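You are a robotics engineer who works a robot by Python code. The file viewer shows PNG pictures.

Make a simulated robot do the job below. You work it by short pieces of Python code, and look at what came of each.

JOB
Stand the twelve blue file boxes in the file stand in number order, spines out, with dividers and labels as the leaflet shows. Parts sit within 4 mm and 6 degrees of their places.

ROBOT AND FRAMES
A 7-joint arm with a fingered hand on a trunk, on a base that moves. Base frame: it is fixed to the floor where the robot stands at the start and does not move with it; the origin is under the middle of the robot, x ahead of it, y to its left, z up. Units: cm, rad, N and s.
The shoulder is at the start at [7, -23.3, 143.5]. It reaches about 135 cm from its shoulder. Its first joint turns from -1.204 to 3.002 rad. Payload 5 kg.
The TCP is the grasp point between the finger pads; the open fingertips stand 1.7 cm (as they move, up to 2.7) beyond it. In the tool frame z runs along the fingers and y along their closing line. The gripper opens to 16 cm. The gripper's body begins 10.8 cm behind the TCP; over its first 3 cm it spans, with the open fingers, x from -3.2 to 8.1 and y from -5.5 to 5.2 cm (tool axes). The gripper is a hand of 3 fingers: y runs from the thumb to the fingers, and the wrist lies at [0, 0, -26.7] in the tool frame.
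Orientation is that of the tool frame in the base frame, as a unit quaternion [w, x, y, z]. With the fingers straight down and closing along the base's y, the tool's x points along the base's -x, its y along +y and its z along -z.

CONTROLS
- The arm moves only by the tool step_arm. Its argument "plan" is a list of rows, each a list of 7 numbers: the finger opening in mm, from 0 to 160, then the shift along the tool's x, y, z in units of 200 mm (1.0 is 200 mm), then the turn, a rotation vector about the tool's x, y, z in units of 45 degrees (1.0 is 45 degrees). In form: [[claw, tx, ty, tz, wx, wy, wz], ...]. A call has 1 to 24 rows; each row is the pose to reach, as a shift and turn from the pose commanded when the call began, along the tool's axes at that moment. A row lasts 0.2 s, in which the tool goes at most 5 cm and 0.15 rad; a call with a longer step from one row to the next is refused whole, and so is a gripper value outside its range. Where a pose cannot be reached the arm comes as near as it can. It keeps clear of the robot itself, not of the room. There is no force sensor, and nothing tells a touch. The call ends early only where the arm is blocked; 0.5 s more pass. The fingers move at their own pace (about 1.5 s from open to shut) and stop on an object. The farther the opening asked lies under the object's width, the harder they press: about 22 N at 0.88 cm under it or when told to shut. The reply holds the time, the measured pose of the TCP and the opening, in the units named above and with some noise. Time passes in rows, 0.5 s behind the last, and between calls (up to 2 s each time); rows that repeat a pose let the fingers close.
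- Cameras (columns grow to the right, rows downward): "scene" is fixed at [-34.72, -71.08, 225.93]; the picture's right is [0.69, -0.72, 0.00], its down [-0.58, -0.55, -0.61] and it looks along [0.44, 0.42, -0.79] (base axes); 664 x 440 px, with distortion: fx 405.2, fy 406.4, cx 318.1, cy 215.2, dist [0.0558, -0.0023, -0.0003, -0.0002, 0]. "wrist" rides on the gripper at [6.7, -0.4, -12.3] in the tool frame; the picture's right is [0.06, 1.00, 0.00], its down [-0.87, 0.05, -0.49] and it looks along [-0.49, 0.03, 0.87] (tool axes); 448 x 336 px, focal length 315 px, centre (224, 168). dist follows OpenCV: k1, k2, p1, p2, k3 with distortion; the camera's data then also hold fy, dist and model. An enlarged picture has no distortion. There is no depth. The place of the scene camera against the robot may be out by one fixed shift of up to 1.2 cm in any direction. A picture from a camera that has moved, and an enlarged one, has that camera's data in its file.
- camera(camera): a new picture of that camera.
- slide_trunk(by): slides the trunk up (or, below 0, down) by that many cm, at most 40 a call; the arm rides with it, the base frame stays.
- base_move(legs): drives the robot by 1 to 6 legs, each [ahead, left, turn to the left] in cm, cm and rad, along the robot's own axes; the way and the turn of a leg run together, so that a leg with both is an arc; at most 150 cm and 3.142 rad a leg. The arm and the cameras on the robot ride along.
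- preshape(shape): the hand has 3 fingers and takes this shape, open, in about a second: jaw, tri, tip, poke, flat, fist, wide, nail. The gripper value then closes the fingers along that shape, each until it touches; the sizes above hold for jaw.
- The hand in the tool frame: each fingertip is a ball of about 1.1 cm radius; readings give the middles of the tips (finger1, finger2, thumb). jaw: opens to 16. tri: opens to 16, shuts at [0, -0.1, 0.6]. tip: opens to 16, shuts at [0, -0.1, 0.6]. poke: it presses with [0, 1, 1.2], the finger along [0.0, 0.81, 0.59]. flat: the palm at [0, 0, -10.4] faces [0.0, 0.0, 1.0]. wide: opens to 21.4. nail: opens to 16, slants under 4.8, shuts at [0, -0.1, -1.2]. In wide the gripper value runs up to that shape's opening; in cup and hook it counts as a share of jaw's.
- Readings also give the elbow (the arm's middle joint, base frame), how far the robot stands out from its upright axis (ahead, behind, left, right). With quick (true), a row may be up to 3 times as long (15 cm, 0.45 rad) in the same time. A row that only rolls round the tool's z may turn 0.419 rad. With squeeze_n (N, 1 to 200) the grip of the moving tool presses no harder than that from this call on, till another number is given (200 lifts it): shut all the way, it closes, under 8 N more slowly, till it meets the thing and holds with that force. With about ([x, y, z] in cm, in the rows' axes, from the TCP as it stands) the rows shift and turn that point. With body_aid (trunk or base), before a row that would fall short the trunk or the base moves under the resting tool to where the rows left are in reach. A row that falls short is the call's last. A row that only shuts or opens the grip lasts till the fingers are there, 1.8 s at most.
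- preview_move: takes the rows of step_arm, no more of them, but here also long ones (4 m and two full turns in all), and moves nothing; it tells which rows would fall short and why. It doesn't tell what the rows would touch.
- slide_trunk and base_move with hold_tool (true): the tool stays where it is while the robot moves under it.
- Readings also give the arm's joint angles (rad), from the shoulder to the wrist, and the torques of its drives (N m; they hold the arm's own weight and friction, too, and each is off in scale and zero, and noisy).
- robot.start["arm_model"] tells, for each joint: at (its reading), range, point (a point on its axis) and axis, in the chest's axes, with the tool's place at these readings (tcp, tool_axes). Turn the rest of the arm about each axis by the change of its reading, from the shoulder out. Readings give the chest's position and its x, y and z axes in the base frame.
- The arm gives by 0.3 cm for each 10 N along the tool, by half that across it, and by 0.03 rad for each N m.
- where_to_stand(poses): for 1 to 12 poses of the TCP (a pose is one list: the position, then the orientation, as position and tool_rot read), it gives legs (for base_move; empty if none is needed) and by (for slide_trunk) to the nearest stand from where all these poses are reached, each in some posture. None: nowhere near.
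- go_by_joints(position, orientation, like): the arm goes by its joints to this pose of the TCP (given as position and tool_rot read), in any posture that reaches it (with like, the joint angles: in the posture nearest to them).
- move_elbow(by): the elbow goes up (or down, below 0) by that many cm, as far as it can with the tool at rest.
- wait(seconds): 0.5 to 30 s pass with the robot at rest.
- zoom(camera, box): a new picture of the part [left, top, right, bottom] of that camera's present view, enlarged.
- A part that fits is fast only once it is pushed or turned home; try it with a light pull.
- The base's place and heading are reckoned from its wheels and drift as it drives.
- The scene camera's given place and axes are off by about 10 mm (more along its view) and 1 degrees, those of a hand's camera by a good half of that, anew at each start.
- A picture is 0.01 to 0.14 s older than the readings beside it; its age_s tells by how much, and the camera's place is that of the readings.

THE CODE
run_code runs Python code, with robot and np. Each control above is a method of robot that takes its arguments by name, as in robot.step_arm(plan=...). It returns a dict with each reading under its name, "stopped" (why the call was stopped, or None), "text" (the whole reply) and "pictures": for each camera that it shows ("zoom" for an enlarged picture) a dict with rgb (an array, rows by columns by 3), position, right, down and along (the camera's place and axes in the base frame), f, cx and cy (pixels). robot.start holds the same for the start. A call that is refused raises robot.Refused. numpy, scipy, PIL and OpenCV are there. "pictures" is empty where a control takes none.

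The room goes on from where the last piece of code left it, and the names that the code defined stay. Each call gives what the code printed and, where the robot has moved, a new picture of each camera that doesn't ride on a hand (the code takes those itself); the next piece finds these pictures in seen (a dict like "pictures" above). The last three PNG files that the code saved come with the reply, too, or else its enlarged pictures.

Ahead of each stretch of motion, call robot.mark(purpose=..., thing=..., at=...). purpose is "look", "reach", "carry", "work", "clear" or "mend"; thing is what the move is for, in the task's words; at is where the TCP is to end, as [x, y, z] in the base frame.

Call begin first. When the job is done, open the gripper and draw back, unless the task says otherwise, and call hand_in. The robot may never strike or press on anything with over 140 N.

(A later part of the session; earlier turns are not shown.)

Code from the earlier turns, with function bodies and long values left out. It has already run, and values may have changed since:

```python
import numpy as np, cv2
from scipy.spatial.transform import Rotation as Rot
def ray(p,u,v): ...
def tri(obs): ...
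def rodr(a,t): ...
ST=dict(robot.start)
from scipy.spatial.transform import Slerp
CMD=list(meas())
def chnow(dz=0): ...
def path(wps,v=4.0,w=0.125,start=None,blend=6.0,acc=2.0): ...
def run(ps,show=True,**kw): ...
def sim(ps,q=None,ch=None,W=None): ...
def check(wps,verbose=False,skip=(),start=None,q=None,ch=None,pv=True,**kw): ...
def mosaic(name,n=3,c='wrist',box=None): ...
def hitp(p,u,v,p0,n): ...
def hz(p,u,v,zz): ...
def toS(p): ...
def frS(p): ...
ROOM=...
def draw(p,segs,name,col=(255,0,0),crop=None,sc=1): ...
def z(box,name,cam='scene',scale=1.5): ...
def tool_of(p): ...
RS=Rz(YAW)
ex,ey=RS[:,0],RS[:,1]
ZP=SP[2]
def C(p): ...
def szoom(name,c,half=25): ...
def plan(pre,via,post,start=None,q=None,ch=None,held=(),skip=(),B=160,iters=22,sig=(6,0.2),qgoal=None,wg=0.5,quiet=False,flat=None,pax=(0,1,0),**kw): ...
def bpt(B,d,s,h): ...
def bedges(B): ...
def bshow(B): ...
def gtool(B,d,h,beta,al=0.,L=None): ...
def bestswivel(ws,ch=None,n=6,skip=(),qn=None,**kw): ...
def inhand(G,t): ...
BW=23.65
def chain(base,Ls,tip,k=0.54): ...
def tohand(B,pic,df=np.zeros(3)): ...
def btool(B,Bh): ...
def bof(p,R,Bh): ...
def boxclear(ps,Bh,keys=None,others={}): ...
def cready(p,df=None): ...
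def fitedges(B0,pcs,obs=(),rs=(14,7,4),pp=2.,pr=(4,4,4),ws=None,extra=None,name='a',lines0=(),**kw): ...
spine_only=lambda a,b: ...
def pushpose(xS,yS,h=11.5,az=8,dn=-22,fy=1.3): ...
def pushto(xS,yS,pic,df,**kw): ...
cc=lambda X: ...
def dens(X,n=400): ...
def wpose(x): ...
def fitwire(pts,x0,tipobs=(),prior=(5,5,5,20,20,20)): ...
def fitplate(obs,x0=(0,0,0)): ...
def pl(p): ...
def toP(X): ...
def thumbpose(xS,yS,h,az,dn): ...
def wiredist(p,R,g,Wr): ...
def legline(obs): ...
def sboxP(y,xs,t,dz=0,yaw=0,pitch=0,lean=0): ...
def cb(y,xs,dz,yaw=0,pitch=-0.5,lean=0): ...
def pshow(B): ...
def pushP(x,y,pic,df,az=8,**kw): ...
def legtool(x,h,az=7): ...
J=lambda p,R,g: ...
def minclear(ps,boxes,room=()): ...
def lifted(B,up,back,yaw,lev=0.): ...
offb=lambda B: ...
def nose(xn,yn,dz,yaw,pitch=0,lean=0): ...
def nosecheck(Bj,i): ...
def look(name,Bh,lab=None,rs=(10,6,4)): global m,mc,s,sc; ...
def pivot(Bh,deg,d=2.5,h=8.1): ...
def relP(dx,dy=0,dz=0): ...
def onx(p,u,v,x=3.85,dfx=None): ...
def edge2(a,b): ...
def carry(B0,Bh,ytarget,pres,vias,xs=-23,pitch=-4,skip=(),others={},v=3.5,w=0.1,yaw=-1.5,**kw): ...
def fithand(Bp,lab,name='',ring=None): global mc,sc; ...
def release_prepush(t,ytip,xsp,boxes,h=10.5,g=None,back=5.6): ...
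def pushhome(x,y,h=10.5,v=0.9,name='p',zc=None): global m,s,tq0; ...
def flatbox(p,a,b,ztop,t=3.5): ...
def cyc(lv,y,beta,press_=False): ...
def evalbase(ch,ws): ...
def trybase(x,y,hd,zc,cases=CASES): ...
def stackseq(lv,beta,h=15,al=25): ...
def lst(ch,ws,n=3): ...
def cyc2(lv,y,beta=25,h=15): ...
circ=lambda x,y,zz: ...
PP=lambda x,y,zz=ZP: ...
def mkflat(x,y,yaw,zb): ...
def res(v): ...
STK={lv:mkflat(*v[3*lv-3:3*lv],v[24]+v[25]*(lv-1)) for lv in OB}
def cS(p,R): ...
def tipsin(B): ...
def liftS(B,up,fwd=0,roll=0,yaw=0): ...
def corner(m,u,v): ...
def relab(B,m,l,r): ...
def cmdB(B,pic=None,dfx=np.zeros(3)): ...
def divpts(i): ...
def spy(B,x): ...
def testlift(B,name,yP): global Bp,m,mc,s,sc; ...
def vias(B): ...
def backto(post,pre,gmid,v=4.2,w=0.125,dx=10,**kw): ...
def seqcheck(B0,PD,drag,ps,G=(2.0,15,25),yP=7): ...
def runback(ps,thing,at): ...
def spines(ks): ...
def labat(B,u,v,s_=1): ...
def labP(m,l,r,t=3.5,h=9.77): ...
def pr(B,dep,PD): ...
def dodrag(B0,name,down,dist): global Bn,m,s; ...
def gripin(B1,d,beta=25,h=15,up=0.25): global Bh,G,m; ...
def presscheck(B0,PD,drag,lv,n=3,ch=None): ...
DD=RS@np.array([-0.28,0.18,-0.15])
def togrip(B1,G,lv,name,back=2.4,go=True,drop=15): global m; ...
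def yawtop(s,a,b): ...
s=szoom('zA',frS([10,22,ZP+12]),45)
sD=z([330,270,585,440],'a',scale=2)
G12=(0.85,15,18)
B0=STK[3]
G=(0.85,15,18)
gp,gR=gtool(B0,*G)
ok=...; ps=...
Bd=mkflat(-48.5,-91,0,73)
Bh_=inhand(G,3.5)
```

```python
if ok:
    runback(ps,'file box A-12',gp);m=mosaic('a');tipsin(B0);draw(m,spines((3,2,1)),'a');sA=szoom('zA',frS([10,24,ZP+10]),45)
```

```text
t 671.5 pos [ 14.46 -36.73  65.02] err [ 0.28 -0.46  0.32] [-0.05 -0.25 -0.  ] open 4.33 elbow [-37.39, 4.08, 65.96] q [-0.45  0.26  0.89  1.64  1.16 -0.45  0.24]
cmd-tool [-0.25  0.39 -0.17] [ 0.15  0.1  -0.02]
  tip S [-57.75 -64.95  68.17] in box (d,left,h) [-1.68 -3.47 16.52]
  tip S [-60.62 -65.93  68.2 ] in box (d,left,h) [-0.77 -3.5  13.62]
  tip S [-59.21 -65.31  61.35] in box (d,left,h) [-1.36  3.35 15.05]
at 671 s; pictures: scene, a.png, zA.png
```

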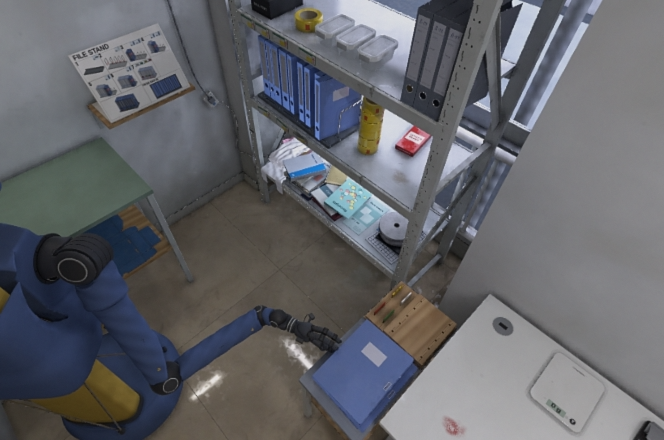

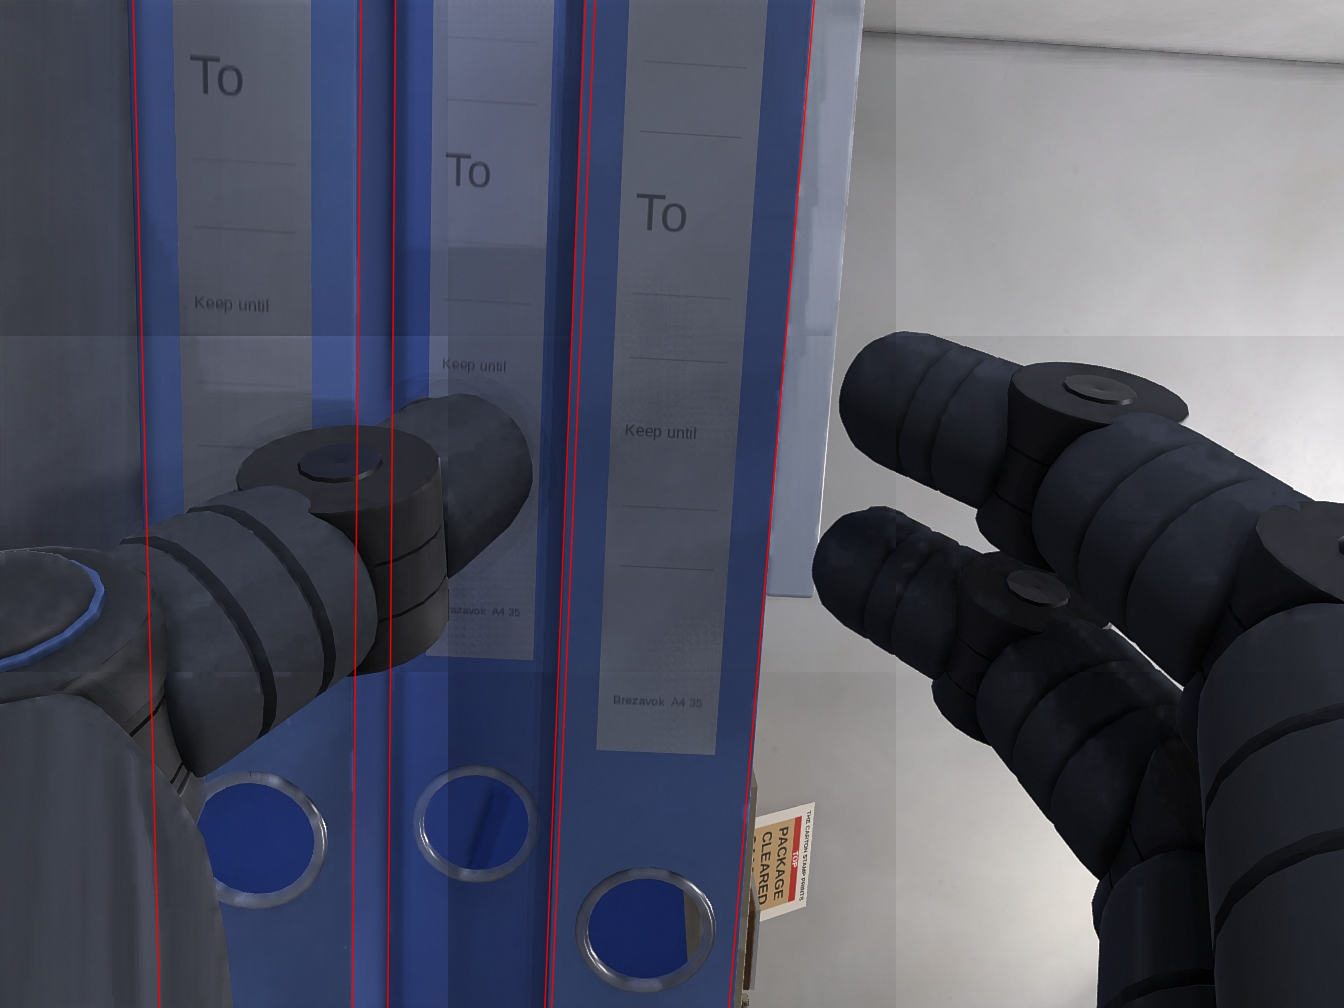

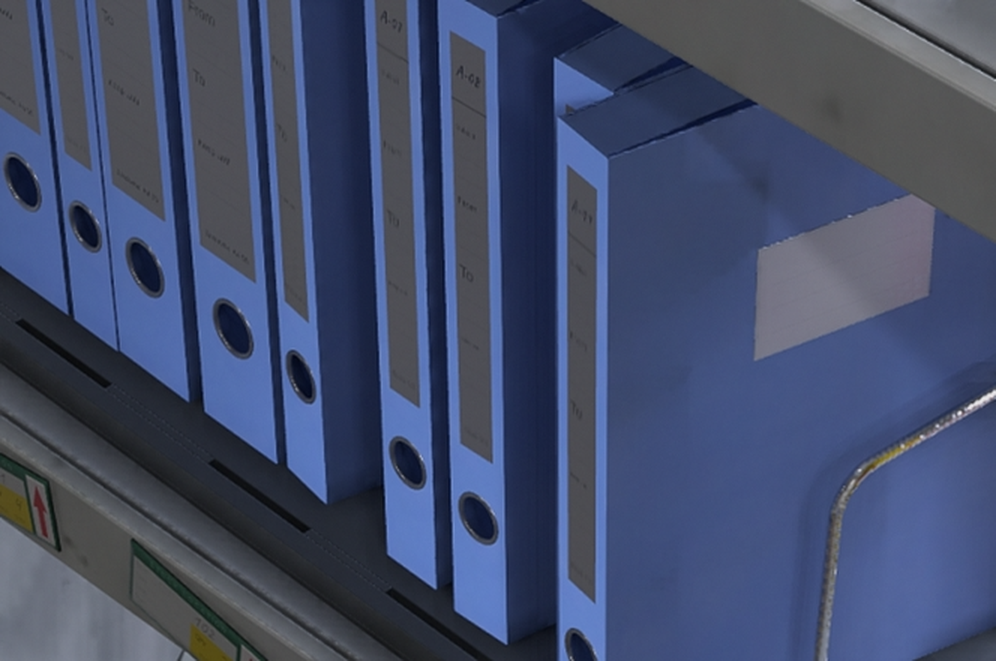

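```python
print([toS(hitp(m,u,v,frS([0,-95.5,0]),ey)).round(2) for u,v in((863,10),(838,300),(812,594))])
X,e=tri([(C(m),812,596),(C(sD),265,795)]);print(toS(X),e)
B1=relab(B0,m,(597,749),(715,755));STK[2]=relab(STK[2],m,(428,655),(533,660))
ov=spy(B1,-59.2)-spy(STK[2],-59.2);print('overhang',ov)
gripin(B1,max(min(ov-1.5,1.2),0.85),beta=18)
```

```text
[array([-42.4 , -95.5 ,  73.02]), array([-54.94, -95.5 ,  73.06]), array([-69.06, -95.5 ,  73.09])]
[-69.33 -95.52  73.07] [0.15, 0.15]
res [ 0.  -0.1 -0.   0.1] sd [0.04 0.09 0.01] [0.05 0.05 0.05]
  flat: spine corner (cover) [-74.21 -67.1   66.5 ] open corner [-73.6  -90.74  66.5 ] centre [-57.91 -78.51  64.75] yaw 1.5 rise d/h -0.0 -0.0
res [-0.  1.  0. -1.] sd [0.04 0.12 0.02] [0.05 0.05 0.05]
  flat: spine corner (cover) [-73.35 -69.05  62.96] open corner [-73.17 -92.7   62.96] centre [-57.26 -80.75  61.21] yaw 0.4 rise d/h 0.0 0.0
overhang 2.2315145182197824
t 673.6 pos [ 14.3  -38.75  64.93] err [ 0.29 -0.25  0.1 ] [-0.2  -0.36  0.02] open 3.11 elbow [-37.25, 3.35, 66.63] q [-0.47  0.27  0.92  1.61  1.12 -0.46  0.27]
cmd-tool [-0.22  0.12 -0.21] [ 0.35  0.35 -0.01]
  tip S [-57.76 -66.94  67.44] in box (d,left,h) [ 0.26 -2.69 16.45]
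  tip S [-60.61 -67.81  67.45] in box (d,left,h) [ 1.06 -2.7  13.58]
  tip S [-59.22 -67.22  61.99] in box (d,left,h) [ 0.5   2.76 14.98]
3.11 [[1.51, 2.39, 0.71], [-1.47, 2.41, 0.58], [0.02, -3.06, 0.46]]
  in hand: turn about box axes (d,left,up) [-0.26 -0.02  0.19] TCP in box [ 0.06 -0.29 14.81]
at 674 s; pictures: scene, a.png
```

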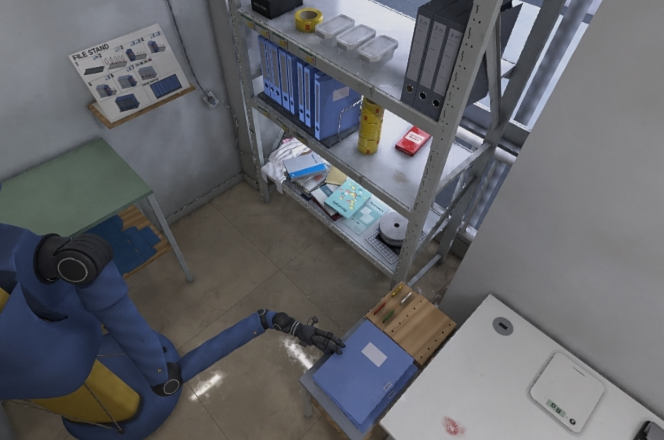

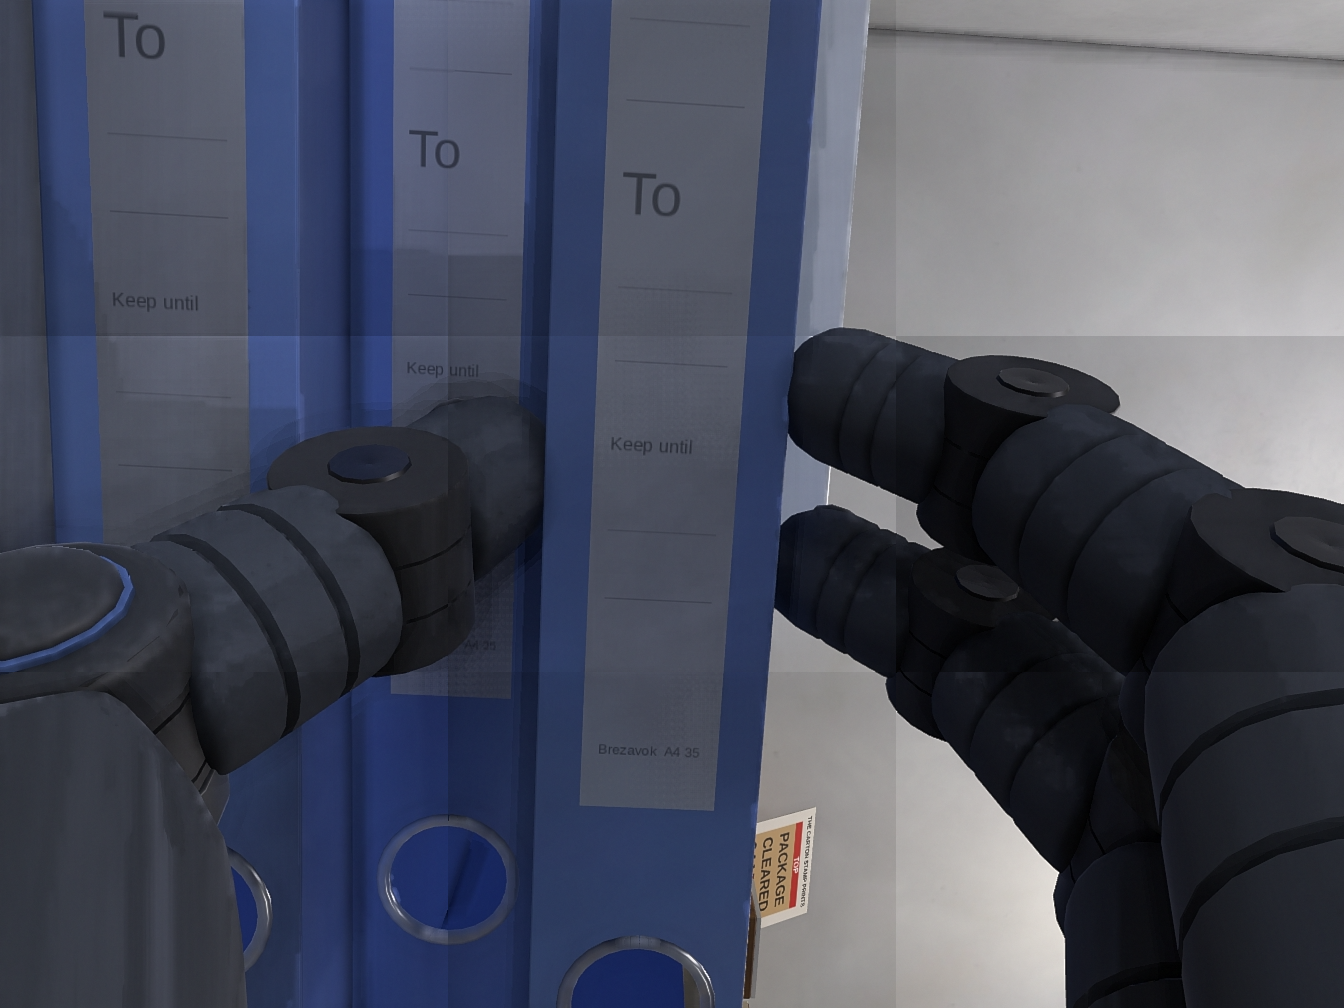

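```python
robot.mark(purpose='work',thing='file box A-12',at=list(map(float,CMD[0]+ey*1.8)))
p1=CMD[0]+ey*1.8;p2=p1-ey*1.1;R_=CMD[1]
run(path([(p1,R_,0)],v=0.9)+[(p1,R_,43.),(p2,R_,43.),(p2,R_,0.)]);m=mosaic('a');print(ST['opening'],ST['fingertips'])
```

```text
t 677.0 pos [ 14.29 -38.11  64.93] err [ 0.22 -0.31  0.1 ] [-0.2  -0.36  0.02] open 3.18 elbow [-37.14, 3.54, 66.48] q [-0.47  0.27  0.9   1.62  1.14 -0.46  0.26]
3.18 [[1.52, 2.28, 0.59], [-1.47, 2.41, 0.58], [0.05, -2.85, 0.37]]
at 677 s; pictures: scene, a.png
```

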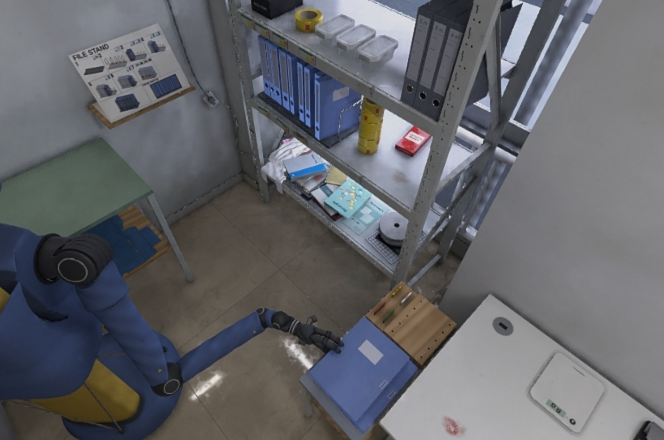

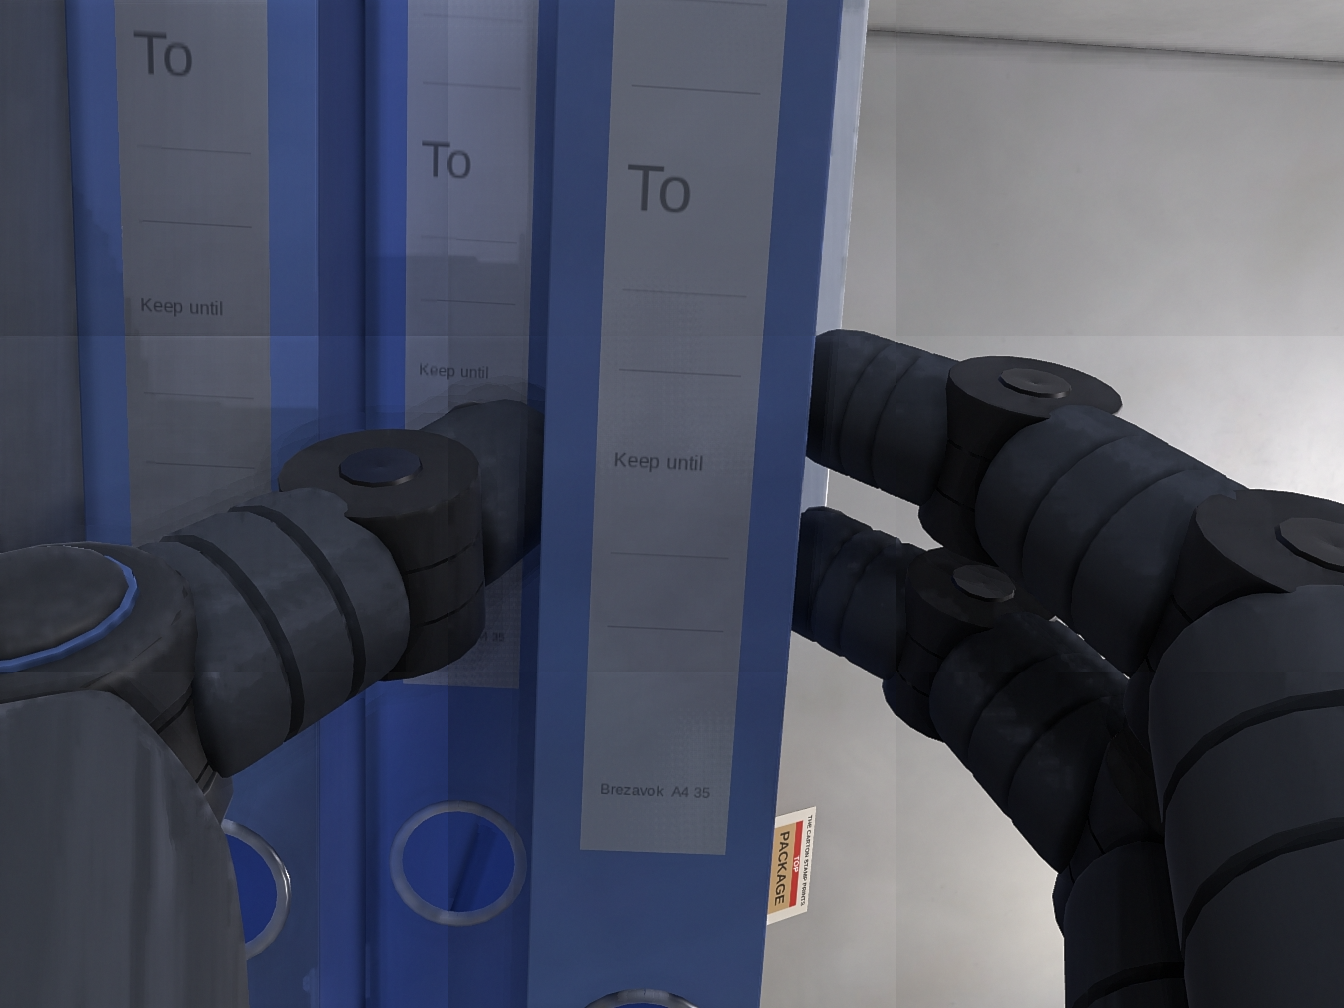

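```python
B1=relab((B1[0]+ey*1.8,B1[1],3.5),m,(581,849),(725,854));tipsin(B1);Bh=tohand(B1,m)
ROOM['stack']=([-74.5,-94,0],[-40.4,-66.5,63.1]);ROOM['desk']=([-70,-200,0],[0,-95.4,73.1])
Bd=mkflat(-49.5,-89.5,0,73.07)
wps=[cmdB(liftS(B1,4,0.5,-4))+(0,),cmdB(liftS(B1,14.5,-1.5,-4))+(0,),cmdB(liftS(Bd,4.5,0,-4))+(0,),cmdB(liftS(Bd,1.0,0,-3.6))+(0,)]
ps,qe,ok=check(wps,v=3.0,w=0.08,blend=3,skip=('stack','stool','holder','desk'))
off=tool_of(m)[0]-CMD[0];sag=lambda Bh:(lambda c,Rr:(c+Rr@(Bh[0]-c),Rr@Bh[1],3.5))(bpt(Bh,1.6,0,15),rodr(Bh[1][:,2],np.radians(3.5)))
print(boxclear([(p+off,R,g) for p,R,g in ps[3:]],sag(Bh)));minclear([(p+off,R,31.) for p,R,g in ps[3:]],{},('desk','holder','stack','postR','wall'))
robot.mark(purpose='carry',thing='file box A-12',at=list(map(float,wps[-1][0])))
if ok:
    run(ps);m=mosaic('a');s=szoom('zS',bpt(Bd,10,0,16),62);Bp=bof(*tool_of(m),sag(Bh));bshow(Bp);mc=cready(m);sc=cready(s,-RS@np.array([0,-0.15,0]))
    Bj=fitedges(Bp,[mc,sc],rs=(20,8,4),name='',pr=(3,3,3));print([toS(bpt(Bj,d,1,h))[2].round(2) for d in(6,BW) for h in(0,32)])
```

```text
res [ 0.  -0.5 -0.   0.5] sd [0.04 0.06 0.01] [0.05 0.05 0.05]
  flat: spine corner (cover) [-74.21 -65.39  66.5 ] open corner [-73.6  -89.03  66.5 ] centre [-57.91 -76.8   64.74] yaw 1.5 rise d/h -0.0 -0.0
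cmd-tool [-0.36  0.25 -0.12] [ 0.24  0.29 -0.06]
  tip S [-57.65 -66.26  67.24] in box (d,left,h) [ 1.29 -2.49 16.53]
  tip S [-60.47 -67.25  67.36] in box (d,left,h) [ 2.21 -2.61 13.69]
  tip S [-59.09 -66.55  62.1 ] in box (d,left,h) [ 1.55  2.64 15.08]
rows 20 min self 10.4 margin 0.29 err 0.000 clr 35 postR 14 qend [-0.21  0.89  0.98  0.65  0.79 -0.29  0.56]
every row is in reach
[(0.8, 'desk', 16), (8.3, 'stack', 0), (11.0, 'holder', 0), (15.3, 'stool', 0), (18.0, 'wall', 15)]
{'desk': (3.0, 16, 16), 'holder': (9.0, 16, 24), 'stack': (4.5, 0, 19), 'postR': (32.5, 15, 30), 'wall': (31.2, 15, 30)}
t 682.2 pos [ 36.65 -64.59  76.04] err [ 0.09 -0.27  0.19] [-0.05  0.1   0.2 ] open 3.18 elbow [-7.74, -7.05, 81.84] q [-0.24  0.87  1.02  0.72  0.79 -0.3   0.53]
  flat: spine corner (cover) [-49.71 -89.48  77.79] open corner [ -49.72 -113.13   77.76] centre [ -33.72 -101.31   75.93] yaw -0.0 rise d/h -0.1 -0.3
edges 74 within 2px 66 pts [] sd [0.08 0.06 0.04] [0.59 0.16 0.18]
  flat: spine corner (cover) [-49.68 -89.4   78.04] open corner [ -49.66 -113.05   77.95] centre [ -33.72 -101.21   75.87] yaw 0.0 rise d/h -0.2 -1.3
[np.float64(74.52), np.float64(73.77), np.float64(74.45), np.float64(73.71)]
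at 682 s; pictures: scene, a.png, zS.png
```

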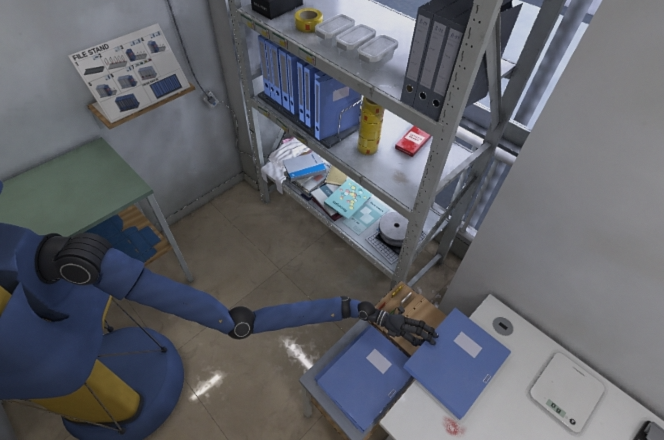

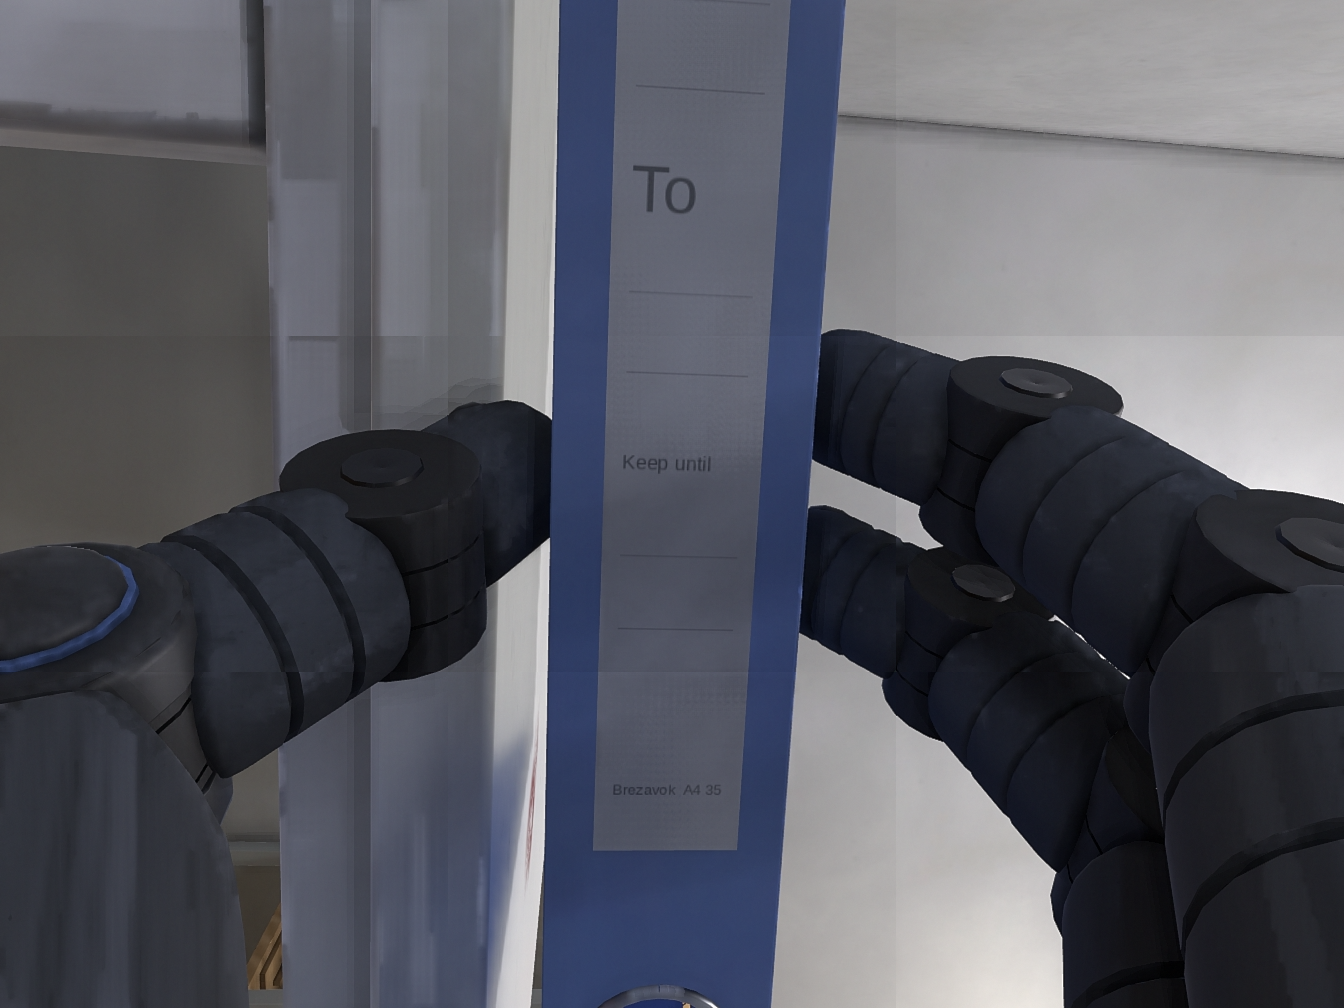

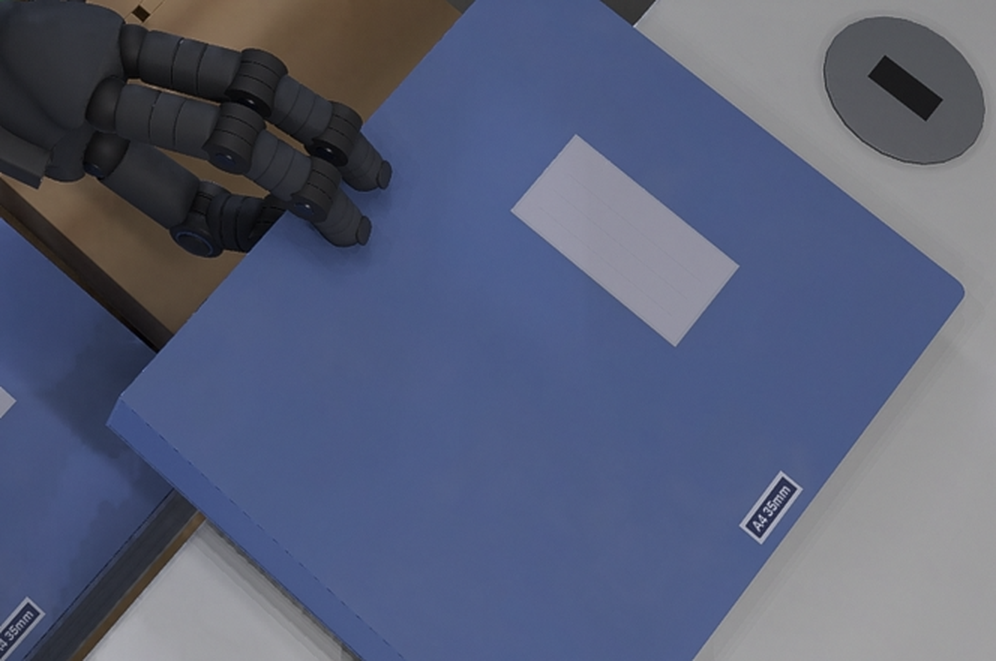

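```python
w=cmdB(liftS(Bd,-0.05,0,-0.5))
run(path([w+(0,)],v=0.7,w=0.03));m=mosaic('a');B12=bof(*tool_of(m),Bh);bshow(B12)
B0=STK[2]
for PD in((4,15,0,47,18.2),(4,15,10,48,18.2),(4,15,20,51,18.2),(4,15,25,54,18.2),(4,15,10,60,10.6),(4,15,25,62,11.3)):
    print(PD);presscheck(B0,PD,6.0,2,n=3)
```

```text
t 683.4 pos [ 36.97 -64.65  75.01] err [ 0.19 -0.28  0.32] [-0.36  0.22 -0.06] open 3.18 elbow [-7.38, -6.58, 81.34] q [-0.22  0.87  1.03  0.71  0.76 -0.32  0.54]
  flat: spine corner (cover) [-49.44 -89.51  76.47] open corner [ -49.46 -113.16   76.81] centre [ -33.45 -101.38   74.87] yaw -0.1 rise d/h 0.8 -0.1
(4, 15, 0, 47, 18.2)
{1: (2.6, 1, 8), 'stool': (0.9, 0, 16), 'holder': (14.0, 1, 30)}
cost 0.8 [ 1.06  0.6   2.02  1.62  0.67 -0.27 -1.23] m 0.39 self 8.7 clr 21.4 err 0.0 end [ 0.6   0.19  2.17  1.65 -0.32 -0.07 -0.6 ]
cost 1.0 [ 1.34  0.73  2.16  1.64  0.39 -0.17 -1.45] m 0.13 self 12.8 clr 24.7 err 0.0 end [ 0.8   0.37  2.43  1.63 -0.62 -0.16 -0.82]
cost 1.1 [ 0.78  0.5   1.85  1.59  0.92 -0.42 -1.03] m 0.45 self 5.6 clr 23.9 err 0.0 end [ 0.36  0.08  1.89  1.66  0.   -0.04 -0.37]
(4, 15, 10, 48, 18.2)
{1: (2.6, 1, 8), 'stool': (0.8, 0, 16), 'holder': (17.0, 1, 30)}
cost 0.8 [ 0.93  0.56  1.99  1.69  0.74 -0.5  -1.31] m 0.42 self 8.4 clr 21.7 err 0.0 end [ 0.58  0.18  2.15  1.65 -0.29 -0.06 -0.58]
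cost 0.9 [ 1.23  0.69  2.13  1.71  0.5  -0.39 -1.54] m 0.14 self 12.7 clr 24.4 err 0.0 end [ 0.79  0.36  2.42  1.63 -0.61 -0.15 -0.81]
cost 1.2 [ 0.64  0.45  1.82  1.67  0.96 -0.66 -1.09] m 0.44 self 5.4 clr 25.1 err 0.0 end [ 0.33  0.07  1.85  1.66  0.04 -0.04 -0.34]
(4, 15, 20, 51, 18.2)
{1: (2.6, 1, 8), 'stool': (0.8, 0, 16), 'holder': (17.9, 1, 0)}
cost 0.8 [-0.26  0.31  1.33  1.73  0.83 -1.4  -0.1 ] m 0.45 self 7.4 clr 40.2 err 0.0 end [-0.36  0.16  1.03  1.61  0.88 -0.29  0.26]
cost 0.9 [ 1.    0.63  2.05  1.74  0.76 -0.64 -1.61] m 0.23 self 11.2 clr 23.0 err 0.0 end [ 0.72  0.3   2.33  1.64 -0.51 -0.12 -0.74]
cost 0.9 [ 0.69  0.5   1.9   1.72  0.95 -0.8  -1.37] m 0.50 self 7.1 clr 22.9 err 0.0 end [ 0.5   0.14  2.05  1.66 -0.18 -0.05 -0.5 ]
(4, 15, 25, 54, 18.2)
{1: (2.6, 1, 8), 'stool': (0.8, 0, 16), 'holder': (18.0, 1, 0)}
cost 0.8 [-0.24  0.27  1.47  1.77  0.35 -1.46  0.17] m 0.24 self 9.2 clr 38.8 err 0.0 end [-0.6   0.35  0.71  1.56  1.19 -0.52  0.47]
cost 0.9 [ 0.93  0.65  2.02  1.74  0.91 -0.74 -1.74] m 0.22 self 11.4 clr 23.1 err 0.0 end [ 0.73  0.3   2.34  1.64 -0.52 -0.12 -0.75]
cost 0.9 [ 0.62  0.52  1.88  1.72  1.09 -0.91 -1.5 ] m 0.37 self 7.3 clr 23.0 err 0.0 end [ 0.51  0.14  2.07  1.66 -0.2  -0.05 -0.51]
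(4, 15, 10, 60, 10.6)
{1: (1.9, 1, 16), 'stool': (0.7, 1, 16), 'holder': (17.8, 1, 30)}
cost 0.9 [-0.42  0.5   1.25  1.6   0.99 -1.7   0.05] m 0.23 self 11.4 clr 36.5 err 0.0 end [-0.61  0.35  0.71  1.56  1.19 -0.52  0.47]
cost 1.0 [ 1.04  0.76  1.93  1.59  1.03 -0.44 -1.59] m 0.35 self 9.4 clr 22.5 err 0.0 end [ 0.63  0.22  2.22  1.65 -0.37 -0.08 -0.64]
cost 1.2 [ 0.73  0.67  1.82  1.56  1.26 -0.65 -1.42] m 0.19 self 5.8 clr 25.0 err 0.0 end [ 0.39  0.09  1.92  1.66 -0.03 -0.04 -0.39]
(4, 15, 25, 62, 11.3)
{1: (1.8, 1, 16), 'stool': (0.7, 1, 16), 'holder': (18.0, 1, 0)}
cost 0.9 [-0.22  0.4   1.51  1.69  0.49 -1.63 -0.02] m 0.34 self 8.8 clr 34.8 err 0.0 end [-0.46  0.22  0.9   1.59  1.01 -0.37  0.34]
cost 1.6 [-0.25  0.43  1.44  1.65  0.88 -1.65 -0.32] m 0.31 self 5.4 clr 34.8 err 0.0 end [-0.13  0.06  1.31  1.63  0.61 -0.15  0.06]
cost 2.5 [-0.29  0.48  1.37  1.6   1.27 -1.68 -0.62] m 0.11 self 4.7 clr 33.5 err 0.4 end [ 0.13  0.04  1.61  1.65  0.31 -0.07 -0.16]
at 683 s; pictures: scene, a.png
```

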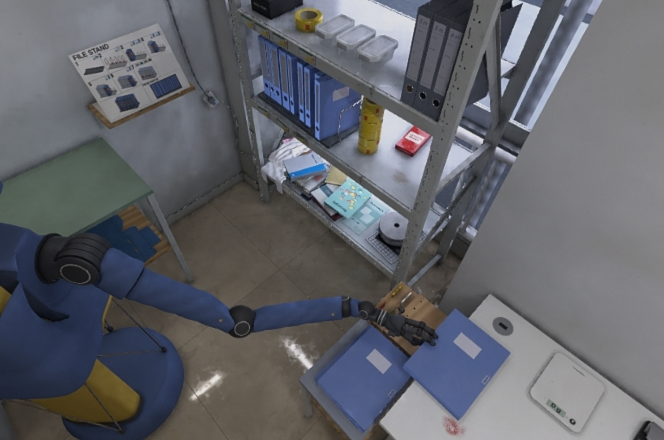

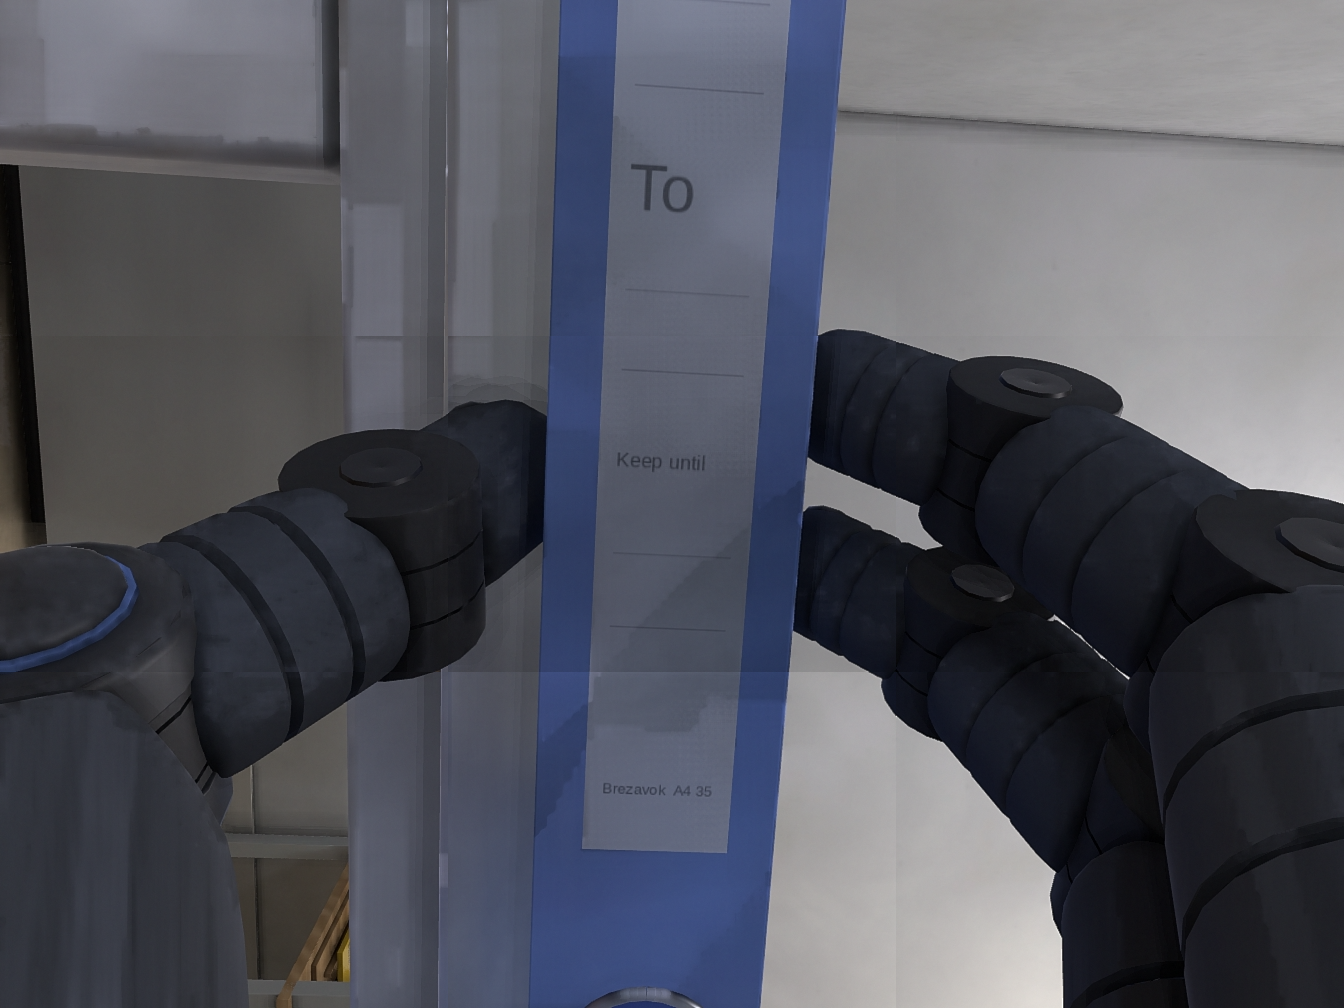

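```python
for g in(160,131,90,46):
    Jc=chain(np.array((3,-10.6)),(6.2,4,2.6),(1.12+g/20,0.6));Jt=chain(np.array((3.4,-11.1)),(6.2,4.2,2.55),(1.12+g/20,0.5))
    print(g,np.degrees(np.arctan2(*(np.array(Jc[2])-Jc[3])*[1,-1])).round(0),np.degrees(np.arctan2(*(np.array(Jt[2])-Jt[3])*[1,-1])).round(0),np.array(Jt).round(1).tolist())
for drag in(6,6.6,7.2):
    B=(B0[0]+ey*drag,B0[1],3.5)
    for d in(1.2,1.6):
        gp,gR=gtool(B,d,15,25);print(drag,d,end=' ');minclear([(gp+[0,0,0.3],gR,44.)],{1:STK[1]},('stool',))
print([toS(hz(sD,u,v,55.93)).round(1) for u,v in((185,255),(10,425))])
```

```text
160 -22.0 -22.0 [[3.4, -11.1], [6.4, -5.7], [8.2, -1.9], [9.1, 0.5]]
131 4.0 5.0 [[3.4, -11.1], [7.2, -6.2], [7.9, -2.0], [7.7, 0.5]]
90 25.0 24.0 [[3.4, -11.1], [6.9, -6.0], [6.7, -1.8], [5.6, 0.5]]
46 40.0 38.0 [[3.4, -11.1], [6.1, -5.5], [5.0, -1.5], [3.4, 0.5]]
6 1.2 {1: (1.7, 0, 16), 'stool': (-0.8, 0, 18)}
6 1.6 {1: (1.3, 0, 16), 'stool': (-0.8, 0, 18)}
6.6 1.2 {1: (2.3, 0, 16), 'stool': (-0.8, 0, 18)}
6.6 1.6 {1: (1.9, 0, 16), 'stool': (-0.8, 0, 18)}
7.2 1.2 {1: (2.9, 0, 16), 'stool': (-0.7, 0, 18)}
7.2 1.6 {1: (2.5, 0, 16), 'stool': (-0.8, 0, 18)}
[array([-38.6, -62.4,  55.9]), array([-59.6, -62.5,  55.9])]
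at 683 s; pictures: none, as the robot has not moved
```

```python
robot.mark(purpose='clear',thing='file box A-12',at=list(map(float,CMD[0]+ey*5)))
run([(CMD[0],CMD[1],52.)],show=False)
ROOM['stool']=([-78,-95,0],[-11,-62.2,56.0]);ROOM['b12']=([-50,-114,73],[-17,-89.3,77.5]);ROOM['holder']=([-39,-94,55],[-12,-62.2,61.2])
PD=(5.3,15,20,54.5,18.2);a=pr(B0,-2.2,PD)
pre=[(CMD[0]+ey*5,CMD[1],60)];post=[(a[0]+ey*3+[0,0,5],a[1],160),a,pr(B0,-0.5,PD)]
sl=Slerp([0,1],Rot.from_matrix([pre[0][1],a[1]]))
wps,qe,c=plan(pre,[(frS([-47,-70,76]),sl(0.45).as_matrix(),120)],post,cl=4.5,sig=(4,0.12),sc=10,iters=25,skip=('stack','stool','b12','desk'),qgoal=np.array([-0.3,0.3,1.4,1.75,0.5,-1.46,0.15]),wg=0.7)
ps,qe,ok=check(wps,v=3.5,w=0.11,blend=2,skip=('stack','stool','b12','desk'))
minclear([(p-DD,R,g) for p,R,g in ps],{2:STK[2],1:STK[1],12:B12},('stool','holder','desk'))
_=seqcheck(B0,PD,7.2,ps,G=(1.5,15,25),yP=28)
```

```text
cost 1.1 margin 0.39 self 11.5 clr 6.0 err 0.0 qend [-0.27  0.31  1.39  1.71  0.54 -1.46  0.14]
  via [-48. -76.  70.] az -65 dn 28 y_z 0.88
rows 16 min self 11.4 margin 0.42 err 0.000 clr 8 holder 14 qend [-0.28  0.31  1.39  1.71  0.53 -1.46  0.15]
every row is in reach
{2: (-0.9, 7, 16), 1: (1.7, 9, 16), 12: (0.8, 0, 16), 'stool': (0.8, 14, 16), 'holder': (4.8, 4, 18), 'desk': (4.0, 0, 16)}
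0 [ 12. -38.  59.] [-0.27  0.31  1.39  1.7   0.53 -1.44  0.15] e 0.00 self 11.3 elb [-29.   7.  64.] clr 24 holder 14
3 [ 13. -31.  60.] [-0.41  0.28  1.19  1.84  0.67 -1.5   0.28] e 0.00 self 10.7 elb [-35.   4.  66.] clr 27 holder 14
6 [ 14. -32.  61.] [-0.66  0.35  0.82  1.81  1.04 -1.09  0.42] e 0.00 self 11.8 elb [-41.  -5.  72.] clr 28 holder 14
9 [ 15. -33.  61.] [-0.64  0.39  0.61  1.61  1.3  -0.61  0.44] e 0.00 self 12.5 elb [-39.  -5.  72.] clr 28 holder 14
12 [ 16. -28.  68.] [-0.63  0.4   0.58  1.74  1.43 -0.55  0.27] e 0.00 self 12.6 elb [-38.  -5.  72.] clr 31 holder 14
15 [ 22. -21.  75.] [-0.78  0.44  0.57  1.95  1.23 -0.53  0.64] e 0.00 self 13.3 elb [-41. -10.  77.] clr 35 holder 14
18 [ 27. -13.  82.] [-0.88  0.51  0.58  2.04  1.06 -0.4   1.05] e 0.00 self 14.8 elb [-40. -14.  82.] clr 38 holder 14
21 [32. -4. 88.] [-0.84  0.58  0.56  2.08  0.99 -0.33  1.24] e 0.00 self 16.1 elb [-36. -14.  82.] clr 42 holder 14
24 [37.  6. 91.] [-0.65  0.64  0.46  2.12  1.   -0.37  1.23] e 0.00 self 17.0 elb [-28. -11.  78.] clr 50 holder 14
27 [42. 16. 95.] [-0.42  0.67  0.32  2.12  1.   -0.39  1.23] e 0.00 self 17.5 elb [-20.  -6.  74.] clr 42 green 12
30 [46. 26. 99.] [-0.17  0.67  0.17  2.06  0.98 -0.38  1.26] e 0.00 self 17.3 elb [-12.   2.  72.] clr 33 green 12
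33 [ 51.  36. 103.] [ 0.08  0.63  0.03  1.96  0.95 -0.33  1.33] e 0.00 self 16.4 elb [-5. 11. 70.] clr 26 green 12
36 [ 55.  46. 107.] [ 0.31  0.56 -0.08  1.82  0.9  -0.26  1.43] e 0.00 self 14.8 elb [ 0. 20. 71.] clr 20 green 12
39 [ 62.  53. 109.] [ 0.49  0.5  -0.13  1.61  0.83 -0.16  1.57] e 0.00 self 14.0 elb [ 5. 28. 73.] clr 21 green 11
42 [ 74.  52. 108.] [ 0.64  0.52 -0.12  1.28  0.73 -0.03  1.72] e 0.00 self 14.8 elb [10. 31. 78.] clr 17 mid 14
45 [ 81.  51. 107.] [ 0.78  0.51 -0.12  1.    0.67  0.11  1.81] e 0.00 self 15.2 elb [13. 35. 83.] clr 10 mid 14
45 [ 81.  51. 107.] [ 0.78  0.51 -0.12  1.    0.67  0.11  1.81] e 0.00 self 15.2 elb [13. 35. 83.] clr 10 mid 14
rows 46 min self 10.5 margin 0.04 err 0.000 clr 10 mid 14 qend [ 0.78  0.51 -0.12  1.    0.67  0.11  1.81]
at 685 s; pictures: scene
```

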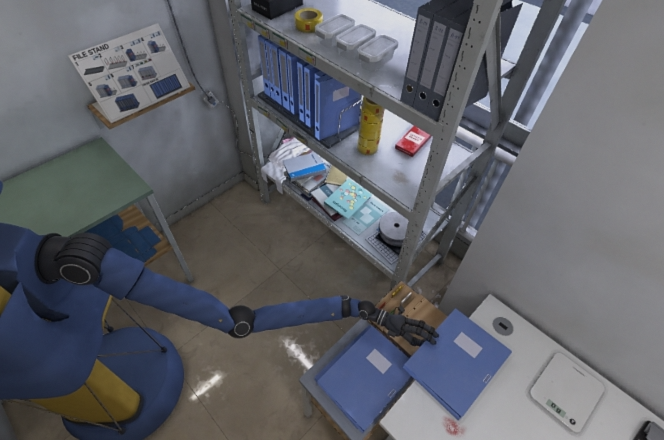

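```python
PD=(5.3,15,20,56,18.2);a=pr(B0,-2.5,PD);sl=Slerp([0,1],Rot.from_matrix([pre[0][1],a[1]]))
wps=pre+[(frS([-49,-71,74]),sl(0.5).as_matrix(),120),(a[0]+ey*2+[0,0,4],a[1],160),(a[0]+ey*0.6,a[1],160),pr(B0,-0.5,PD)]
ps,qe,ok=check(wps,v=3.3,w=0.11,blend=2,skip=('stack','stool','b12','desk'))
c=minclear([(p-DD,R,g) for p,R,g in ps],{2:STK[2],1:STK[1],12:B12},('stool','holder','desk'))
if ok and c>0.4:
    run(ps[:3],show=False);robot.mark(purpose='reach',thing='file box A-06',at=list(map(float,ps[-1][0])));run(ps[3:])
    m=mosaic('a');tq0=np.array(ST['joint torques']);tipsin(B0);draw(m,bedges(STK[2])+spines((1,))+[[frS([-70,-62.2,55.93]),frS([-45,-62.2,55.93])]],'a')
```

```text
rows 17 min self 12.2 margin 0.40 err 0.000 clr 8 holder 14 qend [-0.23  0.35  1.38  1.68  0.88 -1.47 -0.2 ]
every row is in reach
{2: (0.5, 16, 0), 1: (4.0, 16, 8), 12: (0.8, 0, 16), 'stool': (1.1, 16, 16), 'holder': (5.7, 1, 20), 'desk': (3.9, 0, 16)}
t 689.7 pos [ 12.53 -38.66  60.06] err [ 0.22 -0.29  0.24] [-0.11 -0.32 -0.03] open 15.99 elbow [-26.96, 6.54, 64.75] q [-0.24  0.34  1.39  1.7   0.81 -1.48 -0.13]
cmd-tool [-0.21  0.31 -0.35] [0.14 0.21 0.08]
  tip S [-57.05 -73.76  64.75] in box (d,left,h) [ 4.83 -3.54 16.26]
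  tip S [-59.82 -74.91  64.8 ] in box (d,left,h) [ 5.96 -3.59 13.49]
  tip S [-63.64 -60.1   54.61] in box (d,left,h) [-8.87  6.6   9.78]
at 690 s; pictures: scene, a.png
```

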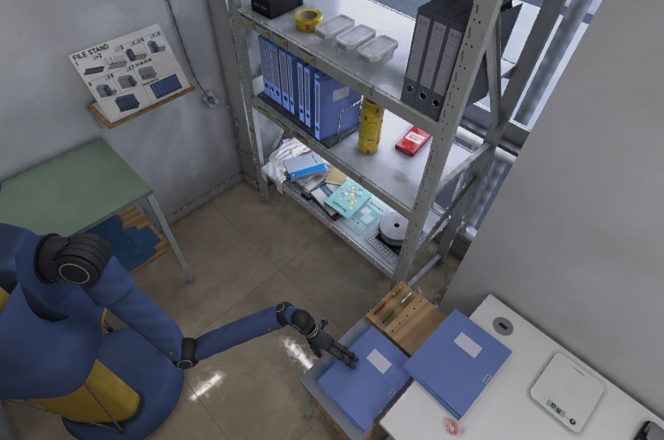

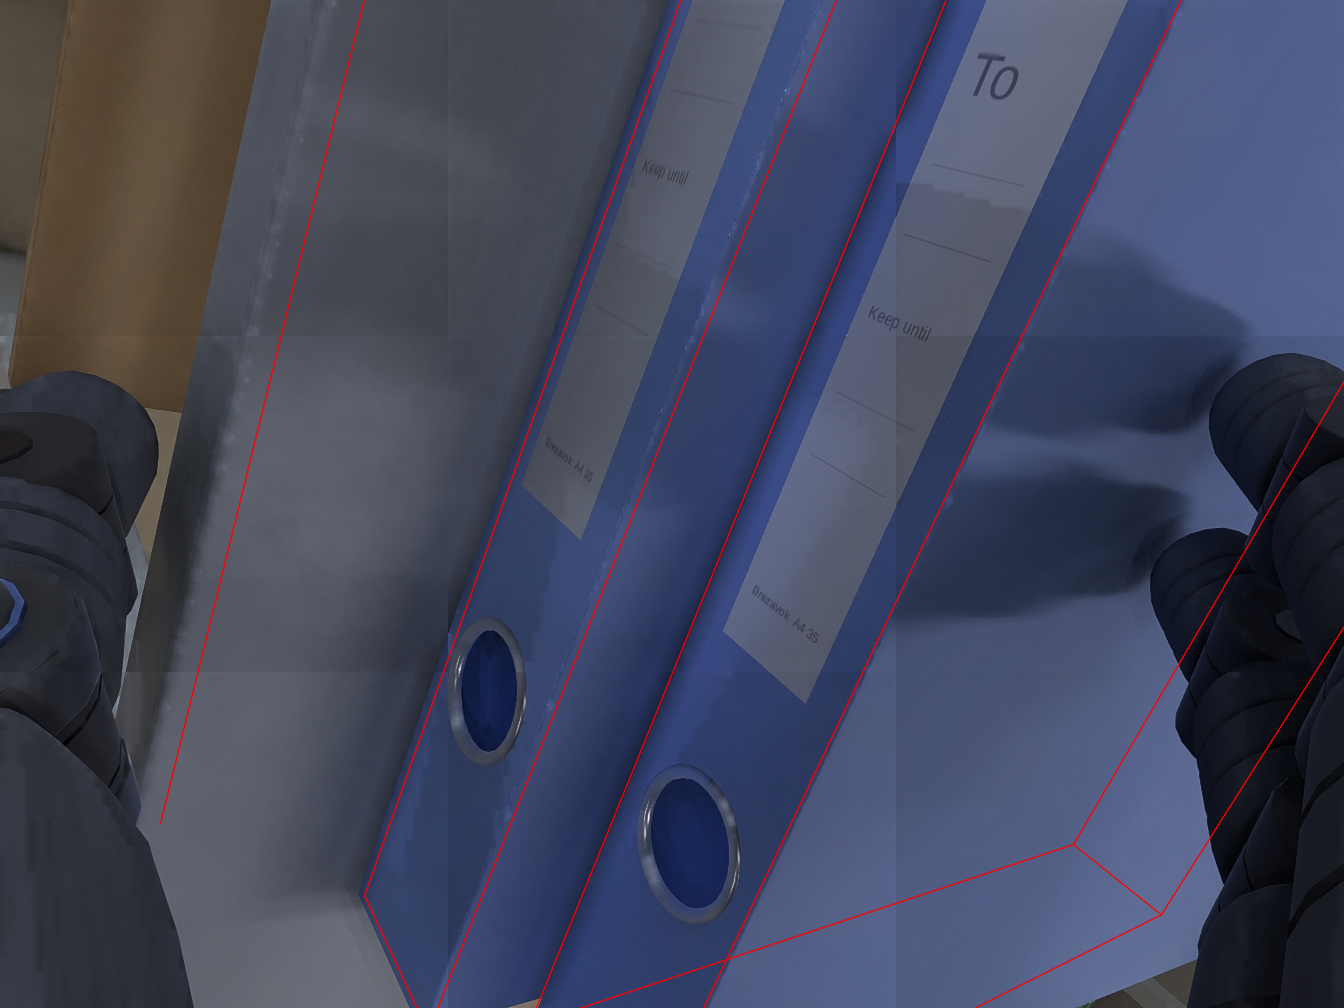

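```python
pT,RT_=tool_of(m)
def intool(u,v,x):
    o,d=ray(C(m),u,v);o=RT_.T@(o-pT);d=RT_.T@d;return (o+d*(x-o[0])/d[0]).round(2)
for x in(1.0,1.15,1.3):print(x,'centre',intool(342,465,x),'left',intool(238,480,x),'right',intool(443,470,x),'top',intool(342,428,x),'bottom of cylinder',intool(450,620,-x))
print('stool edge',[toS(hz(m,u,v,55.93)).round(2) for u,v in((330,0),(240,400),(165,720))],[toS(hitp(m,u,v,frS([0,-61.5,0]),ey)).round(2) for u,v in((270,0),(182,410))])
```

```text
1.0 centre [ 1.   -4.51 -1.53] left [ 1.   -5.61 -2.07] right [ 1.   -3.23 -1.5 ] top [ 1.   -4.82 -0.45] bottom of cylinder [-1.   -3.13 -2.03]
1.15 centre [ 1.15 -4.41 -1.81] left [ 1.15 -5.48 -2.34] right [ 1.15 -3.16 -1.78] top [ 1.15 -4.72 -0.76] bottom of cylinder [-1.15 -3.17 -1.83]
1.3 centre [ 1.3  -4.31 -2.09] left [ 1.3  -5.36 -2.6 ] right [ 1.3  -3.1  -2.06] top [ 1.3  -4.61 -1.07] bottom of cylinder [-1.3  -3.22 -1.63]
stool edge [array([-56.49, -61.79,  55.93]), array([-62.13, -61.86,  55.93]), array([-67.82, -61.88,  55.93])] [array([-56.71, -61.5 ,  54.3 ]), array([-62.94, -61.5 ,  54.44])]
at 690 s; pictures: none, as the robot has not moved
```

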